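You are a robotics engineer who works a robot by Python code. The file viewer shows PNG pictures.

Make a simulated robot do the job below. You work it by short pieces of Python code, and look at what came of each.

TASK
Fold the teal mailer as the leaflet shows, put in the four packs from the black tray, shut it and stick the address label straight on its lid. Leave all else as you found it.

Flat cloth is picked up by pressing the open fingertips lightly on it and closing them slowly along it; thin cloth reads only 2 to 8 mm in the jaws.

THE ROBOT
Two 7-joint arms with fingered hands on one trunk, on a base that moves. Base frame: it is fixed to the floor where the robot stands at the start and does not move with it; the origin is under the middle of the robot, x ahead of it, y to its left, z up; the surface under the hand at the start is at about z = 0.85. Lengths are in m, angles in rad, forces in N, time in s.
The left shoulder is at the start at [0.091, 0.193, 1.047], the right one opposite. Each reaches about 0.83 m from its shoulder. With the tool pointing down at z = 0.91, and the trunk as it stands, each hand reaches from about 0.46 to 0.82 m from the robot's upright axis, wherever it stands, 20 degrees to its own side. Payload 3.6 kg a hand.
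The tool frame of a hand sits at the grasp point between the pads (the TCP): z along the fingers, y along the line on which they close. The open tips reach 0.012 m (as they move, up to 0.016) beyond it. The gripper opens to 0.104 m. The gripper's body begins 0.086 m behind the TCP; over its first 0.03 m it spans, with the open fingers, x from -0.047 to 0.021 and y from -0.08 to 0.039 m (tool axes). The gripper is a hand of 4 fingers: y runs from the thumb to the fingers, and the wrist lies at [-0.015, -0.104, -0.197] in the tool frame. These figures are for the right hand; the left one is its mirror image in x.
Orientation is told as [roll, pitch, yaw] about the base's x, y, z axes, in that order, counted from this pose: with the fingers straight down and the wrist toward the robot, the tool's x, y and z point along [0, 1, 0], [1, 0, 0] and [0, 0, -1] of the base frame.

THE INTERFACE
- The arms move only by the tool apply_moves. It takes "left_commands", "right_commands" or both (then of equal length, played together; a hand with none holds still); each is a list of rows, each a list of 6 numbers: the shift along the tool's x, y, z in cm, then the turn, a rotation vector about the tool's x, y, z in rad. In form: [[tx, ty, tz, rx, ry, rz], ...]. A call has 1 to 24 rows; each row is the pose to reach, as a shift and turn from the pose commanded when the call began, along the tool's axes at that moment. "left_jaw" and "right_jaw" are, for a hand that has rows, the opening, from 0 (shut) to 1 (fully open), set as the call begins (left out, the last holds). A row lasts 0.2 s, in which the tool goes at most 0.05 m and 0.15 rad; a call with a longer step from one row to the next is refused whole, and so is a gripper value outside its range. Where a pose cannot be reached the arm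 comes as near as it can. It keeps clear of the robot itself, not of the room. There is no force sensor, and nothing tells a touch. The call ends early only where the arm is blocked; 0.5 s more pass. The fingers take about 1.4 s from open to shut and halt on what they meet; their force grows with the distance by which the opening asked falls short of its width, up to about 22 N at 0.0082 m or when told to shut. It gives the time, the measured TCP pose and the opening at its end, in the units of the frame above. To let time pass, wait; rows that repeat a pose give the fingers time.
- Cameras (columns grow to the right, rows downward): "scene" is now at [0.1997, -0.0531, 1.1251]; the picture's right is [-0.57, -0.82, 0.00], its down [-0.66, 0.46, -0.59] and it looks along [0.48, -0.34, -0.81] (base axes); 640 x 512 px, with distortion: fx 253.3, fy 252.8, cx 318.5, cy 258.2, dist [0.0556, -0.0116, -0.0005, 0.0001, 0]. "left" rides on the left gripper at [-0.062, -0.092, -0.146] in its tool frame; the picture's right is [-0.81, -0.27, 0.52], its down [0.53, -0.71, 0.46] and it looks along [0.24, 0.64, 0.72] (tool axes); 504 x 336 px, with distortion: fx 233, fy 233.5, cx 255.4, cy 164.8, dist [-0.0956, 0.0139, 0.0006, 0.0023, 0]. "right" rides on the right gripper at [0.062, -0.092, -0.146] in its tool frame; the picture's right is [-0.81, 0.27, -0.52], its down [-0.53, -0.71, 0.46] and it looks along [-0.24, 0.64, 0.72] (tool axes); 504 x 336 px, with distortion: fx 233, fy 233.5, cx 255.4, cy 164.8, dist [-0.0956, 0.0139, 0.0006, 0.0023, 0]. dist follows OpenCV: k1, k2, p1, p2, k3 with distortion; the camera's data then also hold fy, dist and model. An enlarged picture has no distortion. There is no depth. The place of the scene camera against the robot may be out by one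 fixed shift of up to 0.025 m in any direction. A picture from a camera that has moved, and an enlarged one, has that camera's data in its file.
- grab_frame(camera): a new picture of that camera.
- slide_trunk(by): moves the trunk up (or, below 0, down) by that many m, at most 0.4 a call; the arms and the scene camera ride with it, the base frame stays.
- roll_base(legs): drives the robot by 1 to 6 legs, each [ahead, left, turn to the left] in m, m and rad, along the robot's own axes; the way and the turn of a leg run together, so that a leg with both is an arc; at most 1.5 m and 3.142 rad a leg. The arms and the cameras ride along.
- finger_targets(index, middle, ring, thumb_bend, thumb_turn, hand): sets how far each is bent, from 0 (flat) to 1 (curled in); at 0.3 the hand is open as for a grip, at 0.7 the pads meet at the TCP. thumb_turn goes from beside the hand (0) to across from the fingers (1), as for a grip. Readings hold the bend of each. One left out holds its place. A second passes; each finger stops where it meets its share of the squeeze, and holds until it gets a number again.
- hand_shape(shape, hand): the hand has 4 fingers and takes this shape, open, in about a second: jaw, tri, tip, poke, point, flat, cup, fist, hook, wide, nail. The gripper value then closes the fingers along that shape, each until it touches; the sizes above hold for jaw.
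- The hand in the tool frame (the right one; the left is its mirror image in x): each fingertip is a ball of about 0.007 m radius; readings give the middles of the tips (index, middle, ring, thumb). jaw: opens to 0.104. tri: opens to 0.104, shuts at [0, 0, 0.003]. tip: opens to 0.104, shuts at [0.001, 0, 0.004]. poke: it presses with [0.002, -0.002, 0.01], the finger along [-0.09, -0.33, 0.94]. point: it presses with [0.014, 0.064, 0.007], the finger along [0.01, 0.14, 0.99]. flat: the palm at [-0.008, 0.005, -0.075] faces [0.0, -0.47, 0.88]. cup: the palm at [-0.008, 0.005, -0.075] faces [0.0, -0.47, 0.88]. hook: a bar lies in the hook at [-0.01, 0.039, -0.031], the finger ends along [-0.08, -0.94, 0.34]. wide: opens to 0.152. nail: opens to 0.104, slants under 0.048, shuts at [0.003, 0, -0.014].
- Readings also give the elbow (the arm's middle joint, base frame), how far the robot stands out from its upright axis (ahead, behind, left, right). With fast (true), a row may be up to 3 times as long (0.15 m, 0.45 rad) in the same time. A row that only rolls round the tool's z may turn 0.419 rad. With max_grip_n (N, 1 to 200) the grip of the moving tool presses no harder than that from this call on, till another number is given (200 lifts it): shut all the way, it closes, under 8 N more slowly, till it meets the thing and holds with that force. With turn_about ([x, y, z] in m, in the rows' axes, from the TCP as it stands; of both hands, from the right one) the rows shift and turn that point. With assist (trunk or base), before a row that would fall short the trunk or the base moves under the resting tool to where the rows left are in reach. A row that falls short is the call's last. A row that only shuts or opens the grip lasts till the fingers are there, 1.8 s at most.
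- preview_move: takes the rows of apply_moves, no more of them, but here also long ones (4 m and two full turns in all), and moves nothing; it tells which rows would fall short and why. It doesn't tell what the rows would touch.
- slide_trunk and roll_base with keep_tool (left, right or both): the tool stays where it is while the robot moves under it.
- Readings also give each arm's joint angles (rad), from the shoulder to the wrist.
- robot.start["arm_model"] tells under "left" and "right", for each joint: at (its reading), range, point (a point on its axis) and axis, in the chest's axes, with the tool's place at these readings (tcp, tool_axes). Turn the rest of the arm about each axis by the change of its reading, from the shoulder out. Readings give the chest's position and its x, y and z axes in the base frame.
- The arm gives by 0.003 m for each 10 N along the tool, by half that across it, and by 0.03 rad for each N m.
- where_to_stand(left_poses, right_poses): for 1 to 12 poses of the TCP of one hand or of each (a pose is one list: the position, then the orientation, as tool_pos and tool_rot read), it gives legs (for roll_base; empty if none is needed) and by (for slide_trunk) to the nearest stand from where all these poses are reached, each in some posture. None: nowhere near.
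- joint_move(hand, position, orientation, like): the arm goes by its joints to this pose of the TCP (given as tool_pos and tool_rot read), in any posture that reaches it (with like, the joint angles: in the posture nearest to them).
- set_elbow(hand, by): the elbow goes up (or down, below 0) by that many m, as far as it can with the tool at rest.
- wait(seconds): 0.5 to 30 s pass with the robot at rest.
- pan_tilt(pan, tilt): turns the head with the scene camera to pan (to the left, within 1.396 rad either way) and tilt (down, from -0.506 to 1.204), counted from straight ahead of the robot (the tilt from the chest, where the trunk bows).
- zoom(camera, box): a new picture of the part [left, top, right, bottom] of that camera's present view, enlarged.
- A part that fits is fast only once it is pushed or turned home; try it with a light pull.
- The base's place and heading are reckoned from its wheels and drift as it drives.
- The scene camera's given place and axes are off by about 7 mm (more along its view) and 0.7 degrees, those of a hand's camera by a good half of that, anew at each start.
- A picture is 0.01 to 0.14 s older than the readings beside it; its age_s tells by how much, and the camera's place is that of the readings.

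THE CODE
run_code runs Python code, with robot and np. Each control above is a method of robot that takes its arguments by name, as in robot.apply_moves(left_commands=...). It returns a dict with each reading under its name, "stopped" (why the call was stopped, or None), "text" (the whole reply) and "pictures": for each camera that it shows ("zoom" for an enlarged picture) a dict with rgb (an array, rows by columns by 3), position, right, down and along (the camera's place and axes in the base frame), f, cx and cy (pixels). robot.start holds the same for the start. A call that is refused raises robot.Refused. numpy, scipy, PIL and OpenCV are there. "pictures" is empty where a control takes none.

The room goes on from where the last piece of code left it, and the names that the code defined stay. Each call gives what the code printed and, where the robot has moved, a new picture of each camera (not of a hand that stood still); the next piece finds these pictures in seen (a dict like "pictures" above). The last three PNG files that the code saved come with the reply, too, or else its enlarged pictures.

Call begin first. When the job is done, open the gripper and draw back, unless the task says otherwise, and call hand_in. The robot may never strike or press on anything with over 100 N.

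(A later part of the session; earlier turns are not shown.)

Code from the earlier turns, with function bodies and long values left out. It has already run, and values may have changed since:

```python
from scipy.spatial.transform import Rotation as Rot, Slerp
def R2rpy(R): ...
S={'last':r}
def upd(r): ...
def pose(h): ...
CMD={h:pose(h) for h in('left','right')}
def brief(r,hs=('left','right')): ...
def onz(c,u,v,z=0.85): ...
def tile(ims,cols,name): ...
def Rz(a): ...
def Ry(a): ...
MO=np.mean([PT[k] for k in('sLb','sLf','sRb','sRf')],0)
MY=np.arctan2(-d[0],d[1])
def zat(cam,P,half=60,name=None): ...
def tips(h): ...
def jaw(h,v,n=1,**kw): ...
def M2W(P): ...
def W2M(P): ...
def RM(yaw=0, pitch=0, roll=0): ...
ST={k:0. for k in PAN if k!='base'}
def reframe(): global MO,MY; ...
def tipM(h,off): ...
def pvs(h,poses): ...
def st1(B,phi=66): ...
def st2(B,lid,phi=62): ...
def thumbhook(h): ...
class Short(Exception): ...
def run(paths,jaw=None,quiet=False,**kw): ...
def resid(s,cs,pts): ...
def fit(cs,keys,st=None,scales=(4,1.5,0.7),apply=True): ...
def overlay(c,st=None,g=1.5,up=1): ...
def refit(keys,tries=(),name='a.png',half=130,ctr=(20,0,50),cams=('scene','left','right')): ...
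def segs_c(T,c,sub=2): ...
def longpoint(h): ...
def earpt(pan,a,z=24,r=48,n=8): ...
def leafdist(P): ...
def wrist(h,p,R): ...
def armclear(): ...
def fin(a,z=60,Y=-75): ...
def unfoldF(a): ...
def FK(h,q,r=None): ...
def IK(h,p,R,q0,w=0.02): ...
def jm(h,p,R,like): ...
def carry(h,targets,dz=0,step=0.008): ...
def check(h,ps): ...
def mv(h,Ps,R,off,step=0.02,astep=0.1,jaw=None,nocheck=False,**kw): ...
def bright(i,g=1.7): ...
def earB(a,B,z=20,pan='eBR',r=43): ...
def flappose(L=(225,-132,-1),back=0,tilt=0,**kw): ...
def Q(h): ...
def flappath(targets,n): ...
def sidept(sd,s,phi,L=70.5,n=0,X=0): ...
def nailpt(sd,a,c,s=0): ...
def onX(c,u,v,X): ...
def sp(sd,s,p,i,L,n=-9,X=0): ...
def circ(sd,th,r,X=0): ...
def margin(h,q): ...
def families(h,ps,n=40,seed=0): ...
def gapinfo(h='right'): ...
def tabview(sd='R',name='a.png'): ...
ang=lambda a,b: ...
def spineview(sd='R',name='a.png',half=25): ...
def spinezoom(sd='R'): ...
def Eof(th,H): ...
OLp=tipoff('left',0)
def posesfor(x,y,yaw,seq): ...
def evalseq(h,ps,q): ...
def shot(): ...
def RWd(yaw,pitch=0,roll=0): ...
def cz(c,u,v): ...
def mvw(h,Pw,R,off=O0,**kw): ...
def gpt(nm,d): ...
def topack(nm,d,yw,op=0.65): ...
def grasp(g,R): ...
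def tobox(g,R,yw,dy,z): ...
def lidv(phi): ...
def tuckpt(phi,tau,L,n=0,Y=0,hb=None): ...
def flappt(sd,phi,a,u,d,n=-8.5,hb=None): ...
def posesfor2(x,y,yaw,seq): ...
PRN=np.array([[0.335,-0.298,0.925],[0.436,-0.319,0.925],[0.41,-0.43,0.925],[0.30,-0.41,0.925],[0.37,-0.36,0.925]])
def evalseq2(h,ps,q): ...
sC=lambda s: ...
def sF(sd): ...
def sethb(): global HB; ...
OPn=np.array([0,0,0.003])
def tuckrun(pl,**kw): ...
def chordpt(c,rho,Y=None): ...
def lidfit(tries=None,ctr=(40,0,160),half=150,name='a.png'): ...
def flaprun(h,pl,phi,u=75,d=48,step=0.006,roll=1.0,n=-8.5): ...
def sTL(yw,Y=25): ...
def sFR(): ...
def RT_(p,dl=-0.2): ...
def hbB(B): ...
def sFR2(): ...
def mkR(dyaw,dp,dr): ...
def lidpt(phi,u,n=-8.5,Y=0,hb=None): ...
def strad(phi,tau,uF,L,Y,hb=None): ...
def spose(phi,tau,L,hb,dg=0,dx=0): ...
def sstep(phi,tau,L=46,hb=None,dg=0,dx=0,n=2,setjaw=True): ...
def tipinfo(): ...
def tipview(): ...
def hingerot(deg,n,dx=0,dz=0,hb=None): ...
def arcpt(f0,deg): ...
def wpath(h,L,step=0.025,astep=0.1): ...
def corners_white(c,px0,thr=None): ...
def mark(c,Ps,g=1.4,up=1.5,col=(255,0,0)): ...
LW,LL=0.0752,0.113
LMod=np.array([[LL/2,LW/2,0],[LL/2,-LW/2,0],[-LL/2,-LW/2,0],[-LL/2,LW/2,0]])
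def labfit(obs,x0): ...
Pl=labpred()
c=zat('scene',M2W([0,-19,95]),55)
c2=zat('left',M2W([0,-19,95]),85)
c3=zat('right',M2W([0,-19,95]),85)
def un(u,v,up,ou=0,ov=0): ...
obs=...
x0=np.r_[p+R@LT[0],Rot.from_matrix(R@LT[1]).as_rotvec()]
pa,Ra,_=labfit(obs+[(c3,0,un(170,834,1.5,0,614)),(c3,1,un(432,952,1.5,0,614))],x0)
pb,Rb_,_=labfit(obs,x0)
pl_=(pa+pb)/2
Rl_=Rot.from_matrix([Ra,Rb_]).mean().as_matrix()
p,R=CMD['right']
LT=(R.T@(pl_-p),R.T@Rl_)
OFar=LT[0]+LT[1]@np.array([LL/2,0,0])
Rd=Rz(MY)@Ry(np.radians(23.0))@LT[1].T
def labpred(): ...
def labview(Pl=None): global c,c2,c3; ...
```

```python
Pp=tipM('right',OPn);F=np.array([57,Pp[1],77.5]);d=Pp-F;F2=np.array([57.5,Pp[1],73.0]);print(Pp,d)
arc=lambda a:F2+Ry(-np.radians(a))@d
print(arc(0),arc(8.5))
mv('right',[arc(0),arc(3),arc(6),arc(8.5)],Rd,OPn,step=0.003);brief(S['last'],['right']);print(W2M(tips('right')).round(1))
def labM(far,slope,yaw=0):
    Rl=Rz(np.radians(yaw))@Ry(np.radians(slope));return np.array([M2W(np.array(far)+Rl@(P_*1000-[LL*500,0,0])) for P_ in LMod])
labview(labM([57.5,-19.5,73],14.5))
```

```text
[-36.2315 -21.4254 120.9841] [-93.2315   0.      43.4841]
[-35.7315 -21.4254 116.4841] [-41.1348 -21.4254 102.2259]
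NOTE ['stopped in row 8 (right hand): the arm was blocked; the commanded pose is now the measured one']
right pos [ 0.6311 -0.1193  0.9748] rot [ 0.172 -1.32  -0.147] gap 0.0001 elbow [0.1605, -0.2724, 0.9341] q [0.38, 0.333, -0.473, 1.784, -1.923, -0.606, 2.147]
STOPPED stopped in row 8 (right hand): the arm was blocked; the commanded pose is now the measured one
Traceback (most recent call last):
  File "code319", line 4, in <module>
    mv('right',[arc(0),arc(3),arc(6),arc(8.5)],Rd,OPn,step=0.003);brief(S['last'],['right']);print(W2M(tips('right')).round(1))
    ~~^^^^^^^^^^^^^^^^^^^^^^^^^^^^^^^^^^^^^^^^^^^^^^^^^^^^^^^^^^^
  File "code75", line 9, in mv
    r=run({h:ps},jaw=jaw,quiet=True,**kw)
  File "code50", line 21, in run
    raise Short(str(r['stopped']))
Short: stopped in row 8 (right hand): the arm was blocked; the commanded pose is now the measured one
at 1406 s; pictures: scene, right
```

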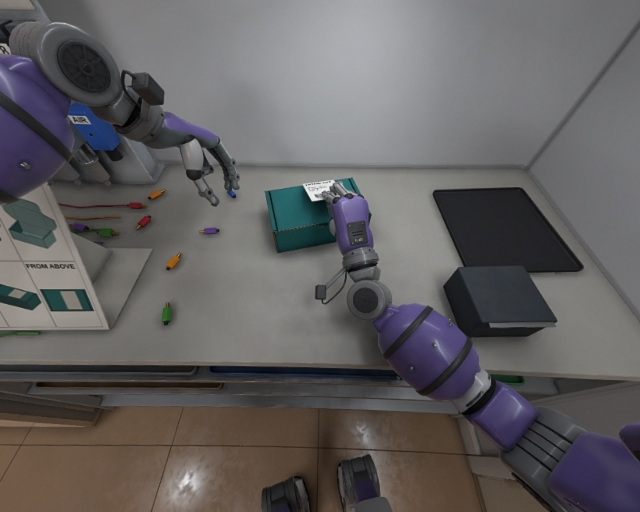

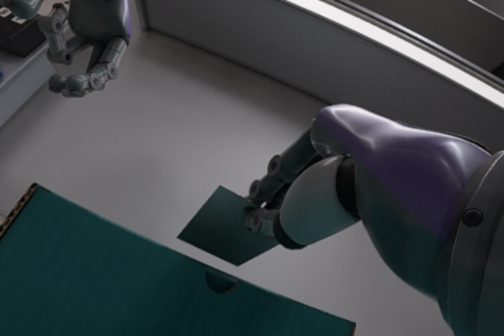

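```python
Pp=tipM('right',OPn);print(Pp)
Rd2=Rz(MY)@Ry(0.13)@Rz(-MY)@Rd;print(R2rpy(Rd2))
mv('right',[[-36,-21.4,137]],Rd2,OPn,step=0.005,astep=0.04)
r=upd(robot.set_elbow(hand='right',by=0.05));brief(r,['right'])
def fore():
    w=wrist('right',*pose('right'));el=np.array(S['last']['right_elbow']);L=w+np.linspace(0,1,21)[:,None]*(el-w)
    print('wrist',w.round(3),'elbow',el.round(3),'to printer %.3f'%np.linalg.norm(L[:,None]-PRN[None],axis=2).min())
fore()
refit(['x','y','yaw','lid'],half=130,ctr=(0,-10,70),cams=('scene','left'),name=None);reframe();labview()
```

```text
[-39.9234 -19.3305 123.5513]
[ 0.1007 -1.177  -0.0827]
right pt [-35.3 -20.9 137. ] aim [-36.  -21.4 137. ] aerr 0.003 t 1407.2
right pos [ 0.6359 -0.121   0.9887] rot [ 0.112 -1.178 -0.092] gap 0.0001 elbow [0.2098, -0.3428, 0.9759] q [0.59, 0.604, -0.782, 1.93, -1.292, -0.857, 1.766]
wrist [ 0.414 -0.138  0.967] elbow [ 0.21  -0.343  0.976] to printer 0.074
x=673.6(0.1) y=-99.3(0.1) yaw=0.4(0.1) lid=91.2(0.1) inl 0.76
at 1408 s; pictures: scene, right, a.png
```

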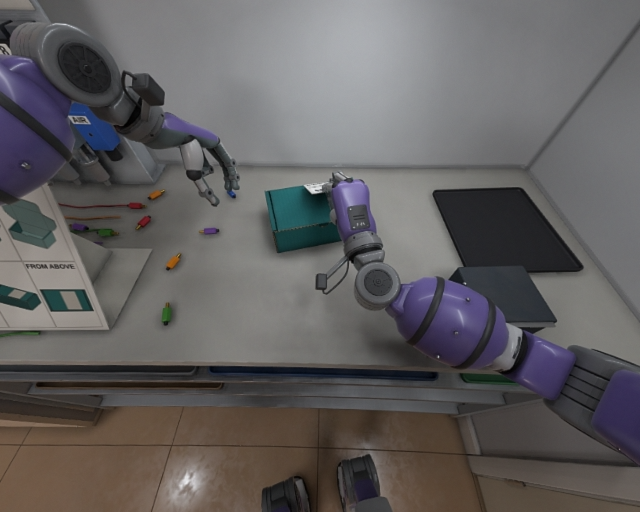

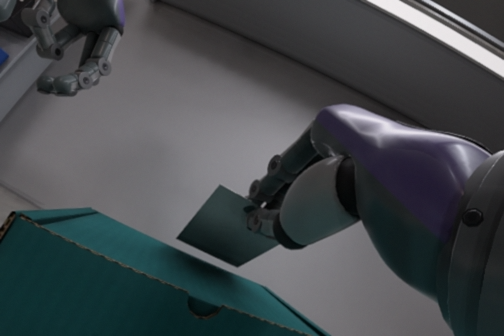

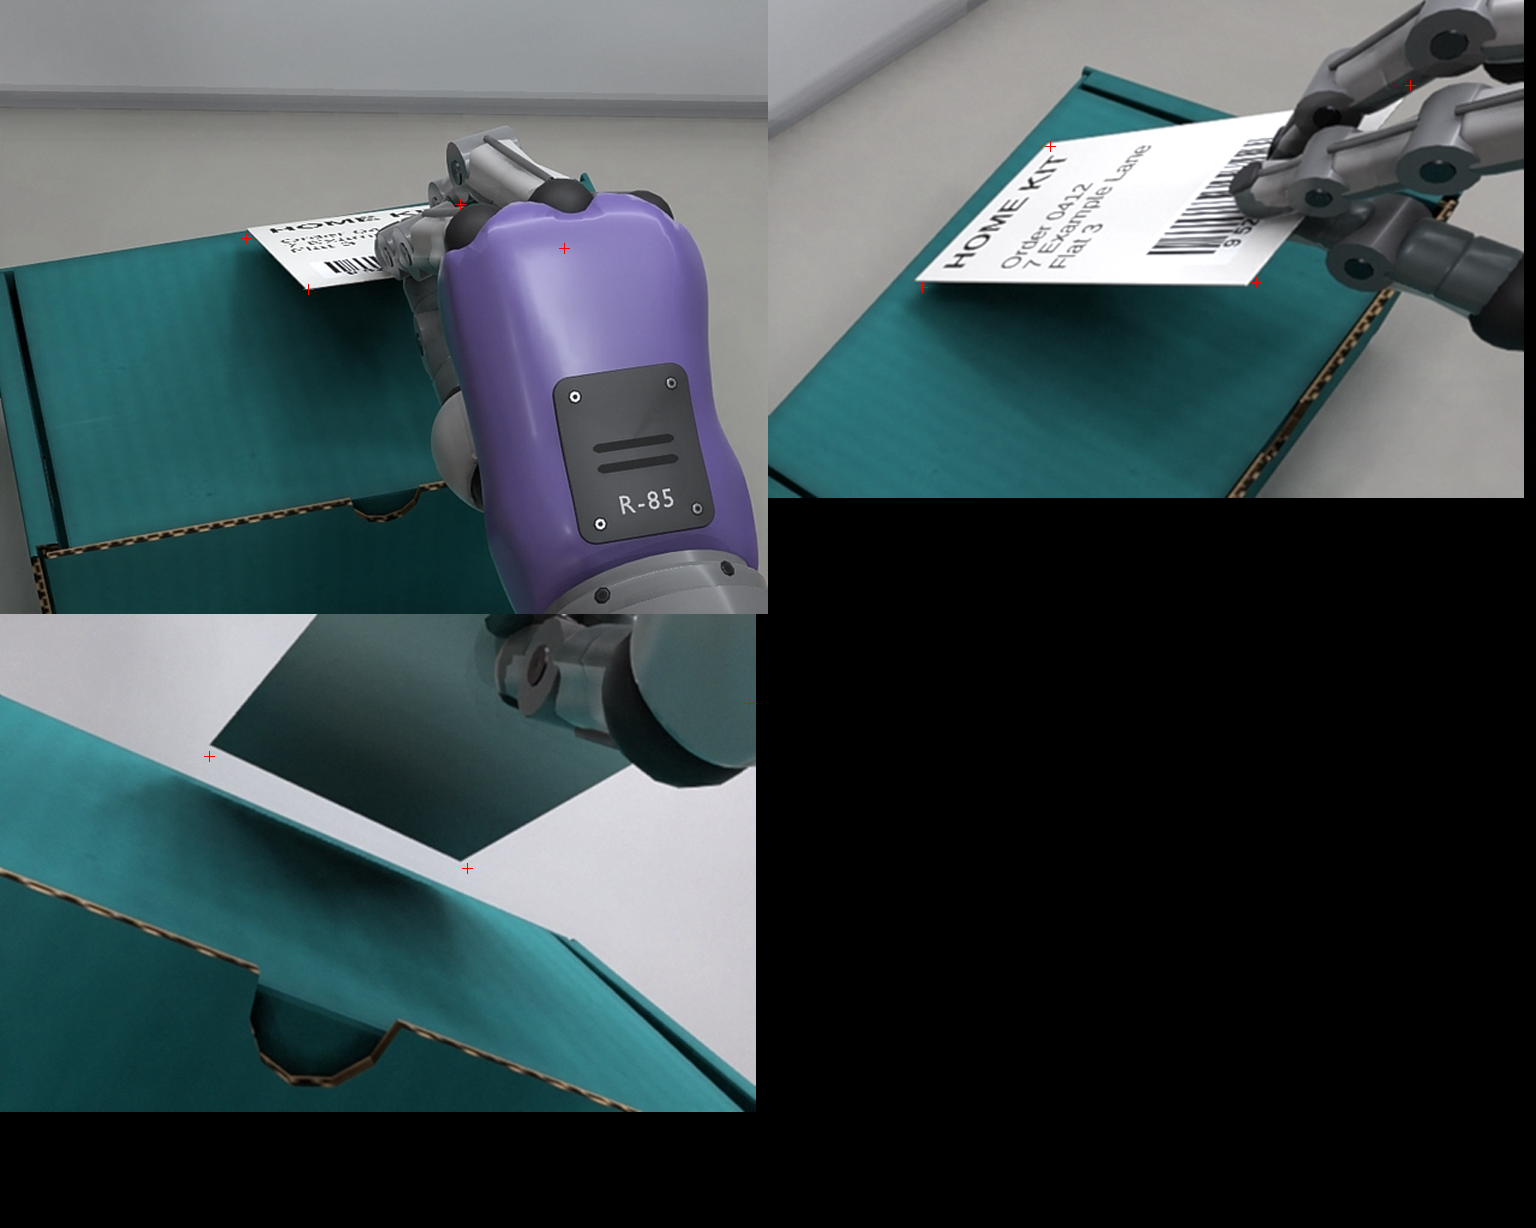

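```python
obs=[(c,0,un(246,229,1.2)),(c,3,un(305,290,1.2)),(c2,0,un(915,281,1.5,768)),(c2,1,un(1046,143,1.5,768)),(c2,3,un(1247,285,1.5,768))]
p,R=CMD['right'];x0=np.r_[p+R@LT[0],Rot.from_matrix(R@LT[1]).as_rotvec()]
pa,Ra,ra=labfit(obs+[(c3,0,un(210,745,1.5,0,614)),(c3,1,un(460,861,1.5,0,614))],x0);pb,Rb_,rb=labfit(obs,x0)
for pl_,Rl_,res_ in [(pa,Ra,ra),(pb,Rb_,rb)]: print(W2M(pl_+LMod@Rl_.T).round(1).tolist(),np.degrees(Rot.from_matrix(Rz(-MY)@Rl_).as_euler('ZYX')).round(1),res_)
pl_=(pa+pb)/2;Rl_=Rot.from_matrix([Ra,Rb_]).mean().as_matrix();LT=(R.T@(pl_-p),R.T@Rl_);OFar=LT[0]+LT[1]@np.array([LL/2,0,0])
r=upd(robot.set_elbow(hand='right',by=-0.035));fore()
print(PRN.min(0),PRN.max(0))
```

```text
[[53.6, 18.7, 83.7], [52.9, -56.5, 82.5], [-46.1, -56.5, 137.0], [-45.4, 18.7, 138.2]] [ 0.  28.8  1. ] [-1.3 -0.1 -0.1 -0.  -0.3  0.1 -0.4  0.1  0.3 -0.   0.2  0.4  1.3  0.4]
[[53.9, 17.7, 83.0], [53.0, -57.5, 81.9], [-45.9, -56.9, 136.6], [-45.0, 18.3, 137.6]] [-0.3 28.9  0.9] [-0.3  0.2  0.2  0.1  0.  -0.2  0.1 -0.1 -0.2 -0.1]
wrist [ 0.414 -0.137  0.968] elbow [ 0.172 -0.297  0.944] to printer 0.095
[ 0.3   -0.43   0.925] [ 0.436 -0.298  0.925]
at 1409 s; pictures: scene
```

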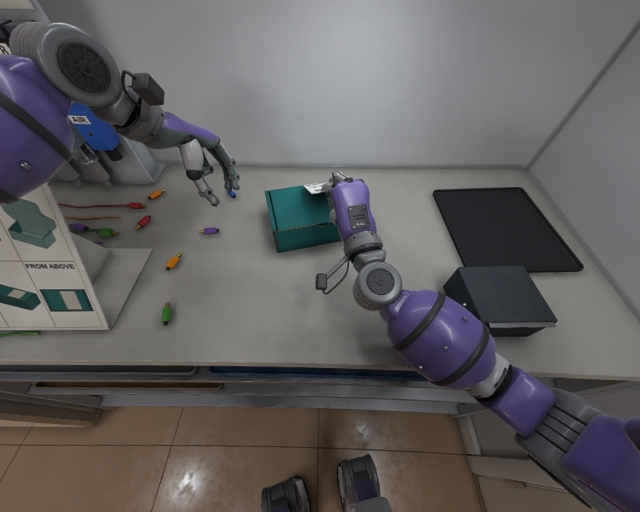

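```python
Rd=Rz(MY)@Ry(np.radians(28.8))@LT[1].T;print(R2rpy(Rd))
mv('right',[[57.5,-19.5,78],[57.5,-19.5,73]],Rd,OFar,step=0.003,astep=0.02);fore()
Pp=tipM('right',OPn);F2=np.array([57.5,Pp[1],73.0]);d=Pp-F2;print(Pp,d,arc(14))
mv('right',[arc(4),arc(8)],Rd,OPn,step=0.003);fore()
mv('right',[arc(11),arc(14)],Rd,OPn,step=0.003);fore();print(W2M(tips('right')).round(1))
def labM(far,slope,yaw=0):
    Rl=Rz(np.radians(yaw))@Ry(np.radians(slope));return np.array([M2W(np.array(far)+Rl@(P_*1000-[LL*500,0,0])) for P_ in LMod])
labview(labM([57.5,-19.5,73],14.8))
```

```text
[ 0.0629 -1.1792 -0.037 ]
right pt [ 56.8 -18.7  72.9] aim [ 57.5 -19.5  73. ] aerr 0.005 t 1410.7
wrist [ 0.417 -0.139  0.958] elbow [ 0.174 -0.298  0.941] to printer 0.091
[-31.6691 -21.9391 127.1367] [-89.1691   0.      54.1367] [-42.1173 -21.9391 103.9566]
right pt [-39.  -20.6 115.5] aim [-38.3 -21.9 114.2] aerr 0.007 t 1412.4
wrist [ 0.411 -0.139  0.947] elbow [ 0.166 -0.297  0.943] to printer 0.095
right pt [-42.3 -22.9 104.5] aim [-42.1 -21.9 104. ] aerr 0.006 t 1413.4
wrist [ 0.407 -0.142  0.936] elbow [ 0.164 -0.302  0.944] to printer 0.092
[[ -40.9  -15.2  107. ]
 [ -38.9  -33.2  106.7]
 [-107.3  -49.7  125.8]
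 [ -46.7  -23.2   97.5]]
at 1413 s; pictures: scene, right, a.png
```

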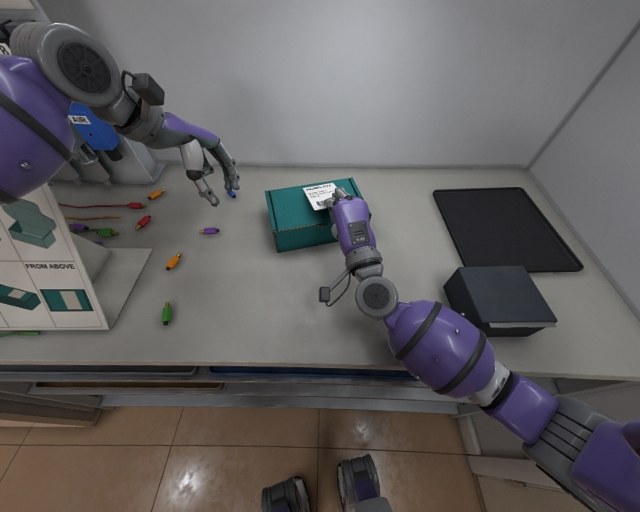

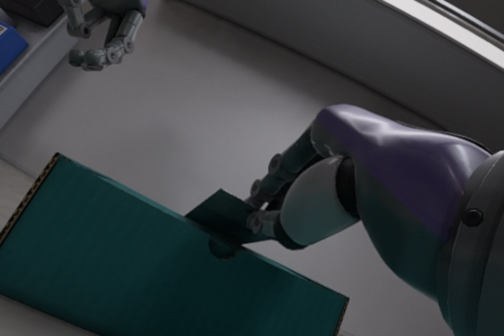

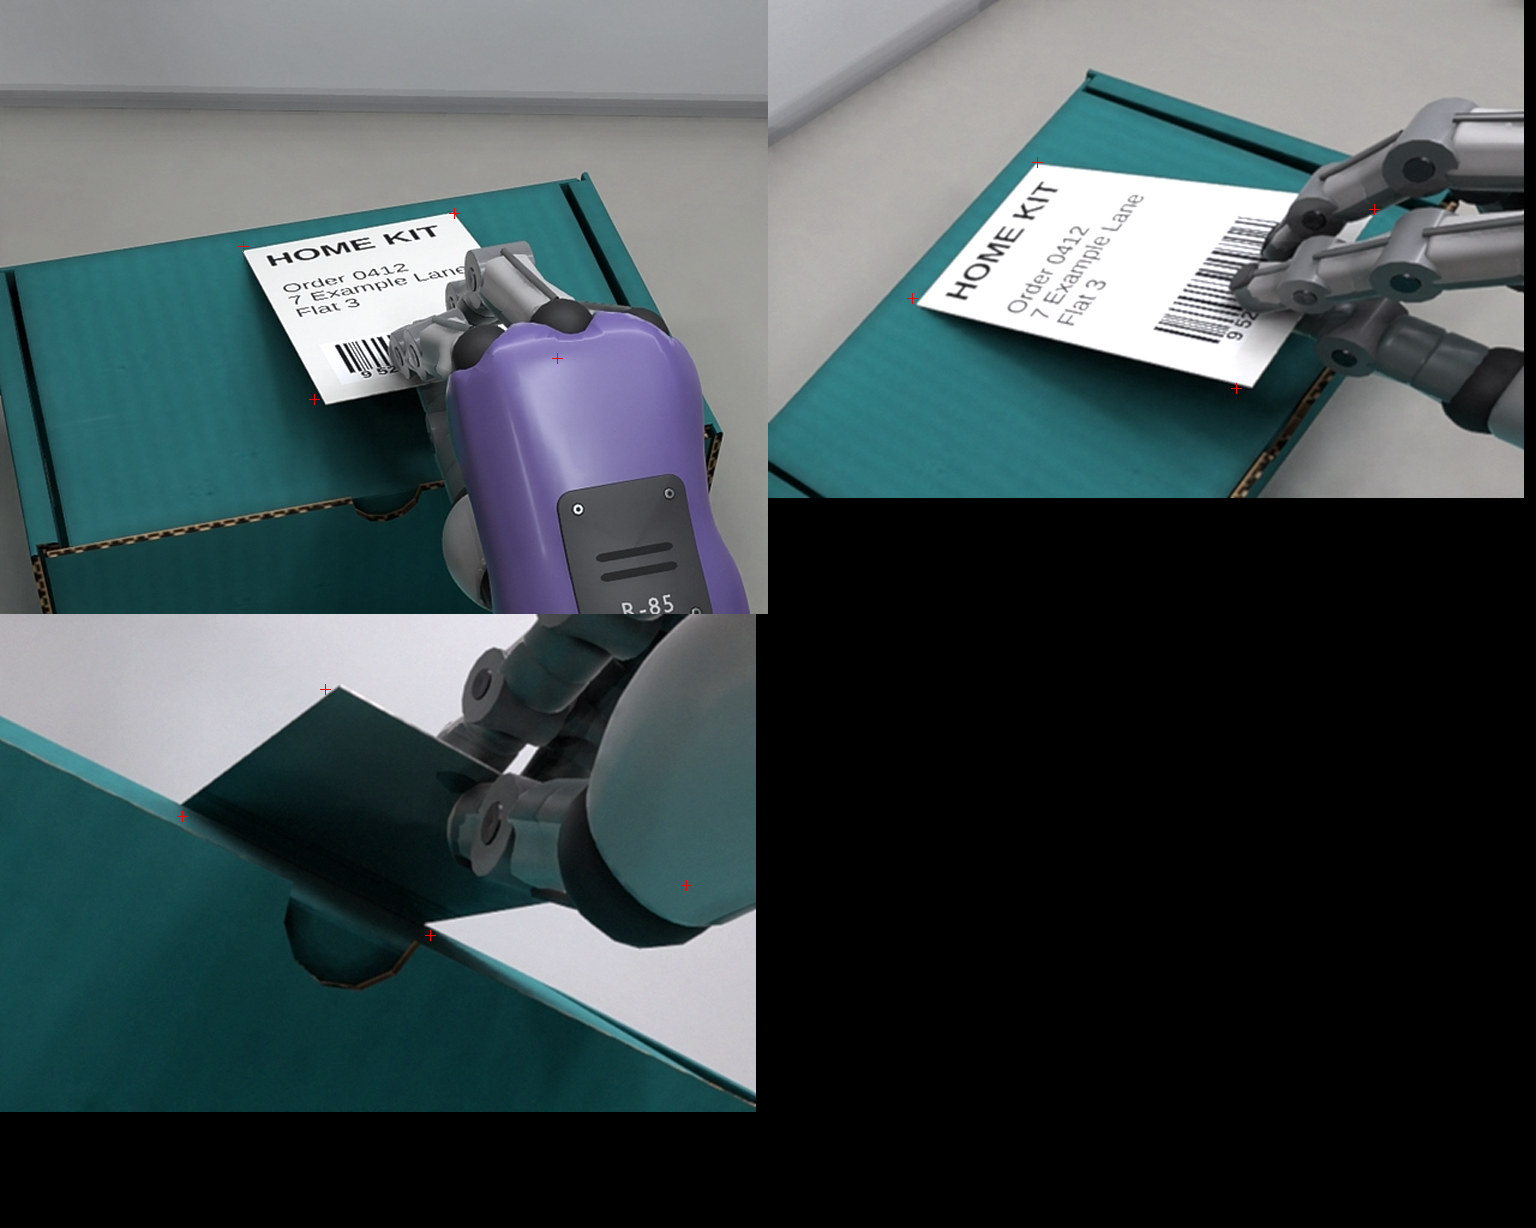

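```python
obs=[(c,0,un(244,250,1.2)),(c,1,un(453,213,1.2)),(c,3,un(325,405,1.2)),(c2,0,un(916,304,1.5,768)),(c2,1,un(1037,164,1.5,768)),(c2,3,un(1252,388,1.5,768))]
x0=np.r_[M2W([3,-19.5,87]),0,0.26,MY]
def labrep(obs):
    pl_,Rl_,res_=labfit(obs,x0);print(W2M(pl_+LMod@Rl_.T).round(1).tolist(),np.degrees(Rot.from_matrix(Rz(-MY)@Rl_).as_euler('ZYX')).round(1),res_);return pl_,Rl_
labrep(obs)
Pp=tipM('right',OPn)
mv('right',[Pp+[0,1.5,-2.5],Pp+[0,2.5,-5]],Rd,OPn,step=0.002);fore();print(W2M(tips('right')).round(1))
labview(labM([57.5,-19.5,73],12.5))
s=[([0,110,170],-0.9,0,-0.1,OLp),([46,-19,110],-1.1,-0.2,0,OLp),([46,-19,82],-1.1,-0.2,0,OLp)]
print(evalseq2('left',posesfor2(ST['x'],ST['y'],ST['yaw'],s),Q('left')))
```

```text
[[54.8, 18.9, 73.2], [57.0, -56.3, 73.2], [-52.3, -59.6, 101.3], [-54.6, 15.5, 101.4]] [ 1.7 14.4  0. ] [-0.4  0.3 -0.2  0.2 -0.1  0.3  0.6 -0.5 -0.1 -0.2 -0.3 -0.3]
right pt [-41.7 -20.   98.6] aim [-42.1 -19.4  99. ] aerr 0.007 t 1414.4
wrist [ 0.408 -0.139  0.93 ] elbow [ 0.167 -0.297  0.946] to printer 0.094
[[ -40.4  -12.3  101.1]
 [ -38.4  -30.3  100.8]
 [-106.8  -46.8  119.9]
 [ -46.2  -20.3   91.6]]
m 0.61 e 0.000 leaf 0.149 wd 0.46-0.53 z 1.09
at 1414 s; pictures: scene, right, a.png
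```

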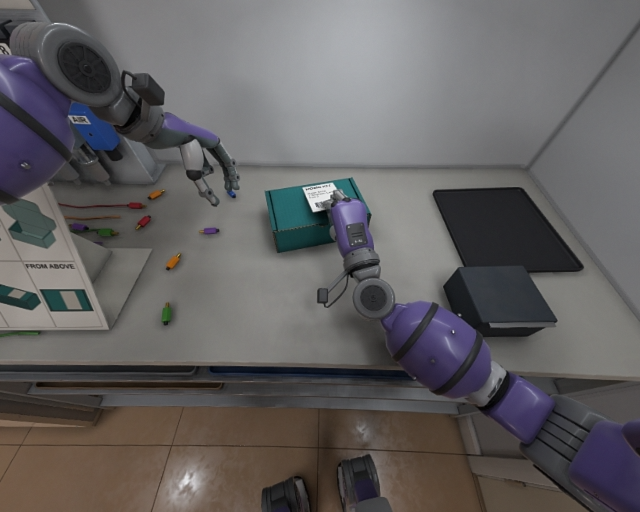

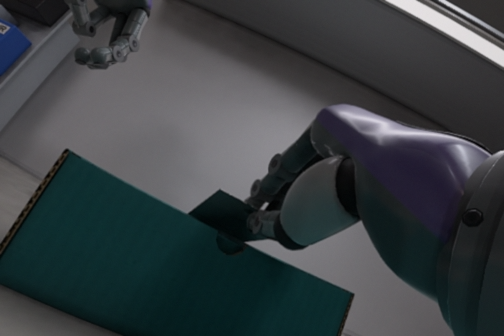

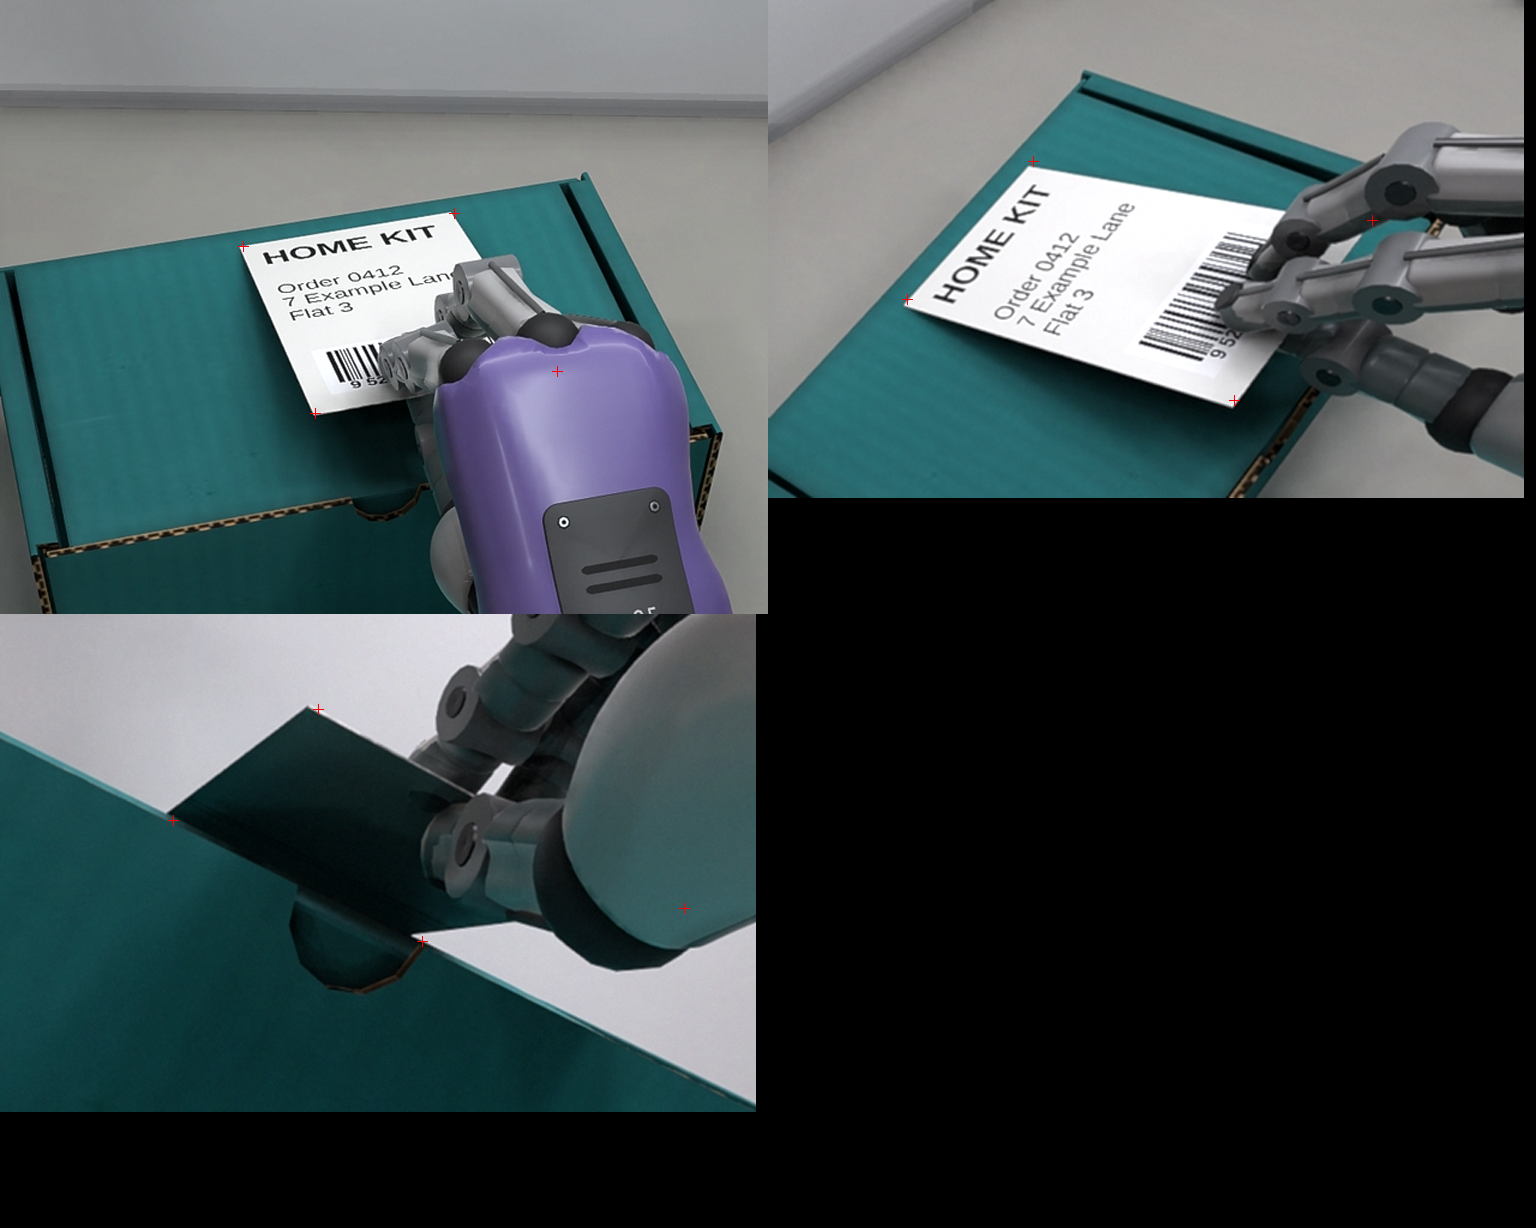

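```python
r=upd(robot.hand_shape(shape='point',hand='left'));print(r['left_fingertips'],tipM('left',OLp))
OLq=np.array(r['left_fingertips'][0])
mv('left',[[30,90,150],[46,-19,115],[46,-19,93]],[RM(-0.9,0,-0.1),RM(-1.1,-0.2,0),RM(-1.1,-0.2,0)],OLq,step=0.015,astep=0.08);armclear();print(W2M(tips('left')).round(1))
labview(labM([57.5,-19.5,73],12.5))
```

```text
[[-0.0147, 0.0671, -0.0019], [0.0099, -0.0081, -0.0519], [0.0251, -0.0102, -0.0561], [-0.0177, 0.0325, -0.0262]] [ 19.7477 138.9641 153.195 ]
left pt [ 47.1 -18.7  91.3] aim [ 46 -19  93] aerr 0.004 t 1419.9
left forearm axis to leaflet 0.164 wrist [0.652 0.079 1.1  ] elbow [0.4156 0.2447 1.1077] | right elbow [0.1651, -0.2971, 0.9448]
[[ 45.8 -15.5  88.9]
 [ 31.   66.9 131.2]
 [ 43.6  76.9 135.9]
 [ 26.   16.  109.1]]
at 1420 s; pictures: scene, left, a.png
```

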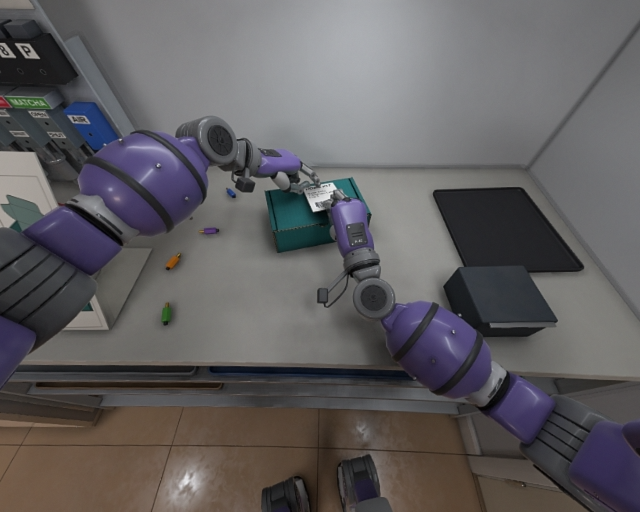

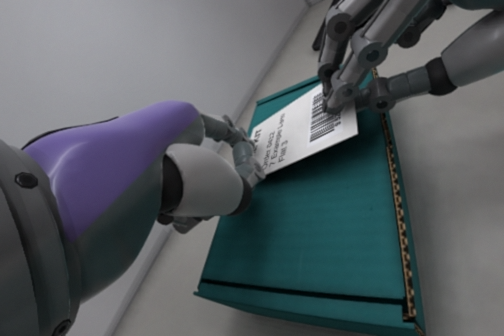

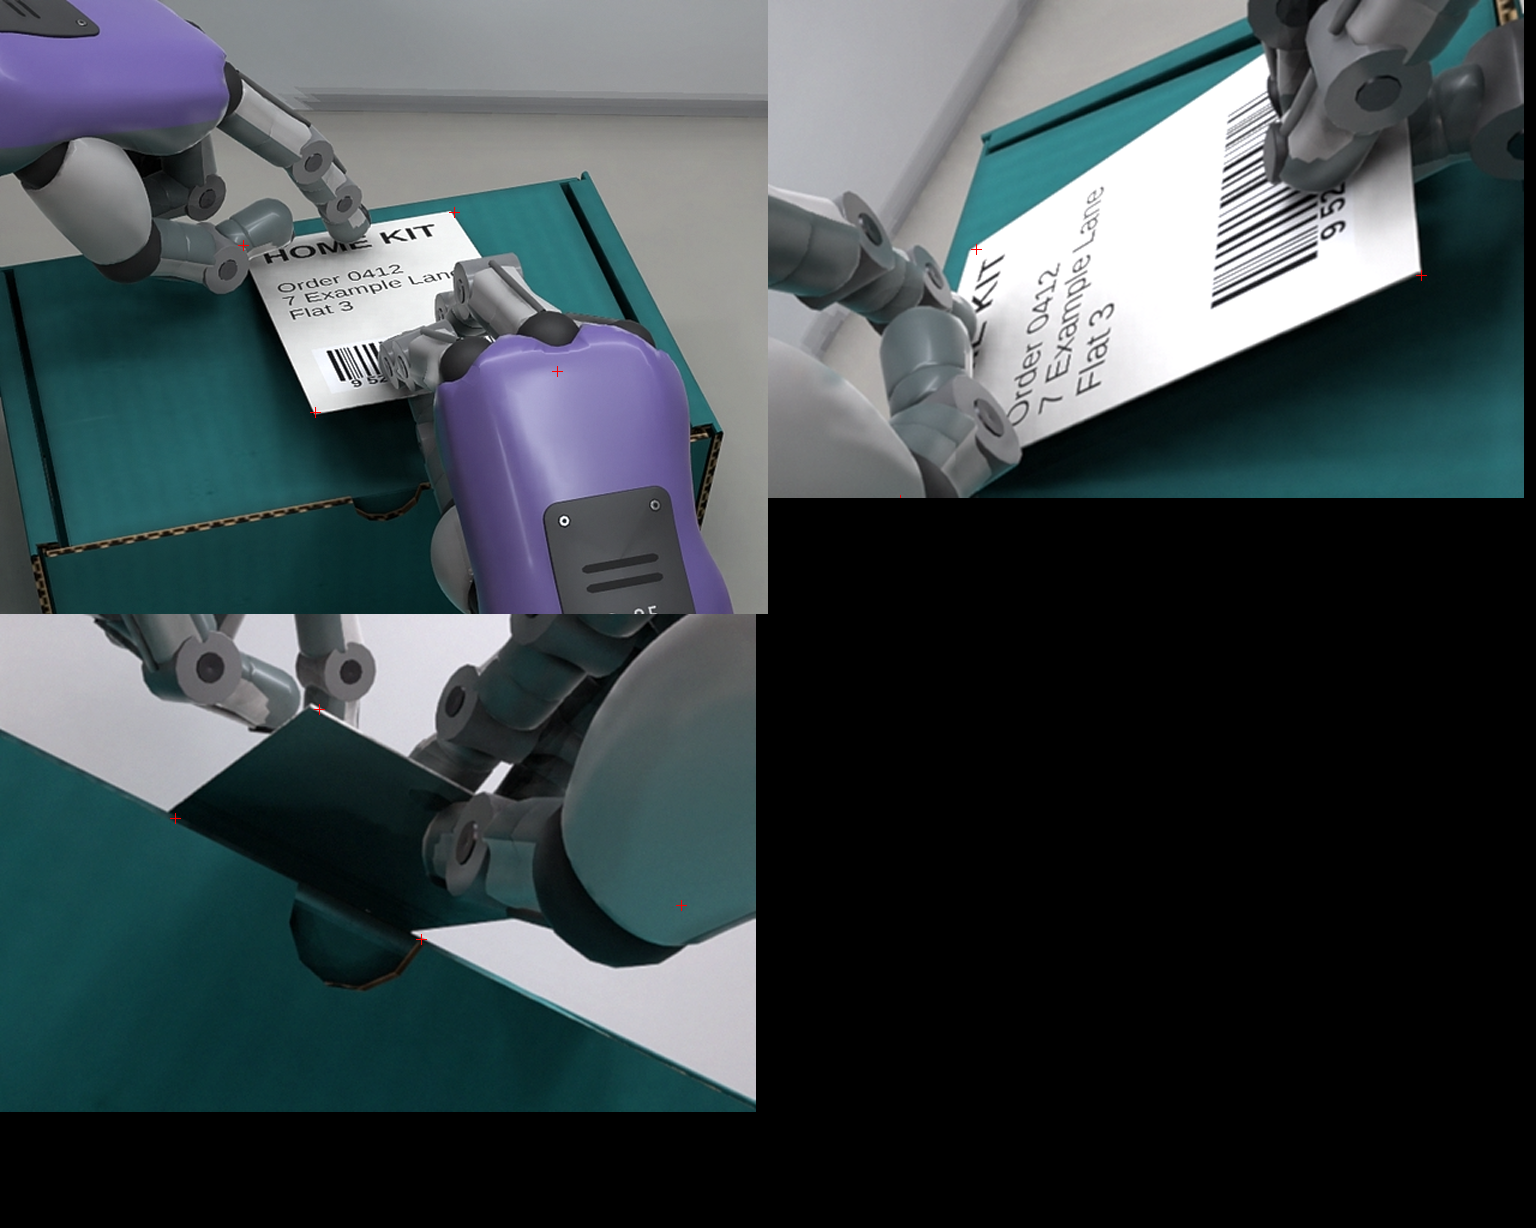

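```python
OLq=np.array(S['last']['left_fingertips'][0]);print(OLq,tipM('left',OLq))
RLf=CMD['left'][1]
for z in [88,85,83,81]:
    mv('left',[[45.5,-19,z]],RLf,OLq,step=0.003);print(W2M(tips('left'))[0].round(1),S['last']['left_fingertips'][0])
labview(labM([57.5,-19.5,73],12.5))
```

```text
[-0.0144  0.0633 -0.0002] [ 44.7313 -15.8458  90.5789]
left pt [ 45.2 -18.4  87.4] aim [ 45.5 -19.   88. ] aerr 0.004 t 1420.6
[ 45.2 -18.4  87.4] [-0.0144, 0.0633, -0.0002]
left pt [ 46.7 -17.8  85.2] aim [ 45.5 -19.   85. ] aerr 0.002 t 1421.2
[ 46.7 -17.8  85.2] [-0.0144, 0.0633, -0.0002]
left pt [ 46.8 -16.9  83.5] aim [ 45.5 -19.   83. ] aerr 0.004 t 1421.9
[ 47.1 -17.6  84.2] [-0.0144, 0.0641, -0.0007]
left pt [ 47.  -18.3  82.3] aim [ 45.5 -19.   81. ] aerr 0.007 t 1422.6
[ 47.3 -18.9  83. ] [-0.0144, 0.0641, -0.0007]
at 1423 s; pictures: scene, left, a.png
```

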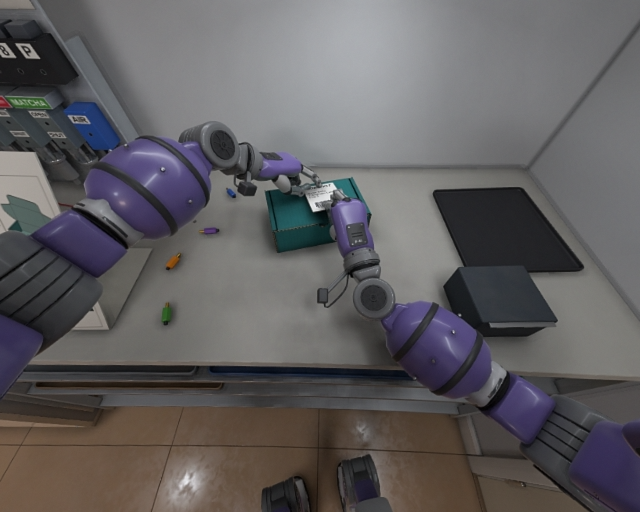

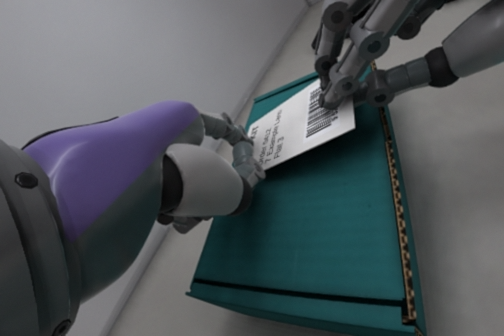

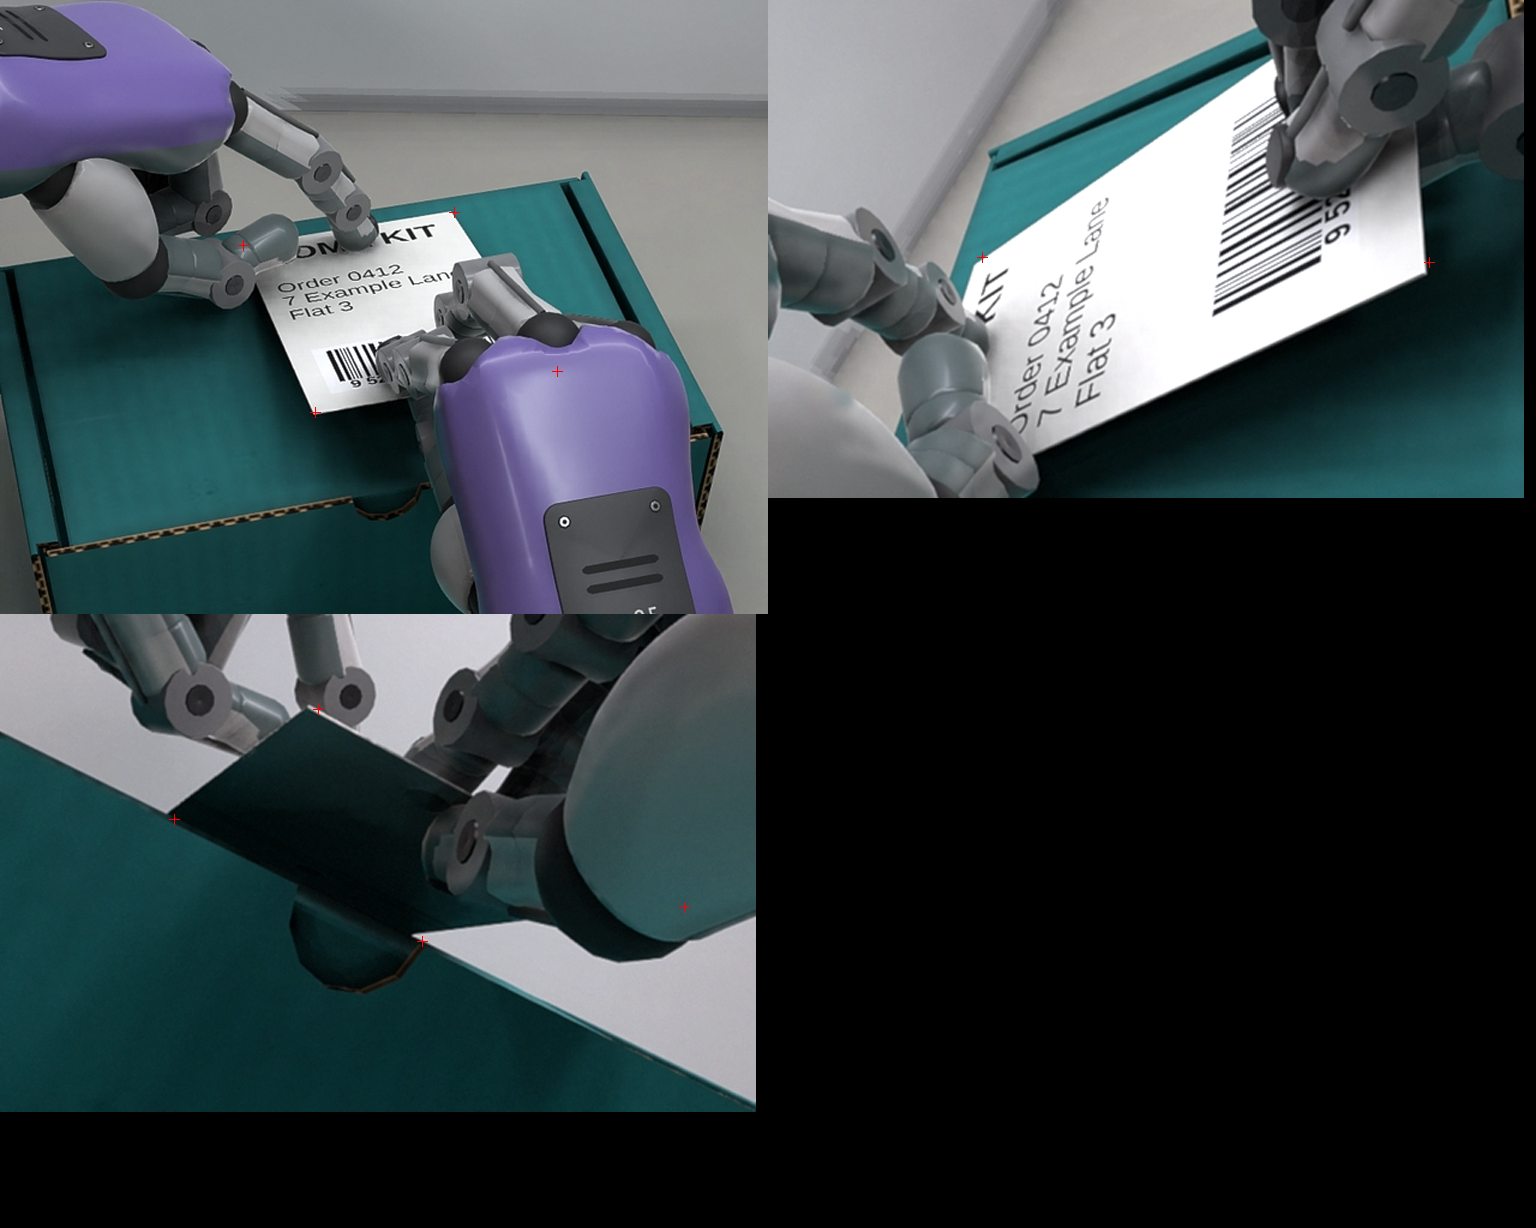

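```python
mv('left',[[45.5,-19,80]],RLf,OLq,step=0.003);print(W2M(tips('left'))[0].round(1),S['last']['right_bend'])
r=upd(robot.finger_targets(index=0.56,middle=0.56,hand='right'));print(r['right_bend'],W2M(tips('right')).round(1))
Pp=tipM('right',OPn)
mv('right',[Pp+[-6,0,-1],Pp+[-12,0,-1.5]],Rd,OPn,step=0.002);print(W2M(tips('right'))[3].round(1),W2M(tips('left'))[0].round(1))
labview(labM([57.5,-19.5,73],10))
```

```text
left pt [ 47.1 -18.4  82.9] aim [ 45.5 -19.   80. ] aerr 0.009 t 1422.9
[ 48.3 -17.9  83.5] [0.7, 0.71, 1.0, 0.7, 1.0]
[0.61, 0.65, 1.0, 0.71, 1.0] [[ -34.1  -11.3  108.1]
 [ -36.   -29.7  111.2]
 [-107.   -46.7  119.9]
 [ -46.   -20.5   90.3]]
right pt [-53.8 -18.7  98.5] aim [-54.1 -19.4  97.5] aerr 0.007 t 1426.0
[-57.2 -18.6  91.3] [ 46.3 -17.1  82.4]
at 1426 s; pictures: scene, right, left, a.png
```

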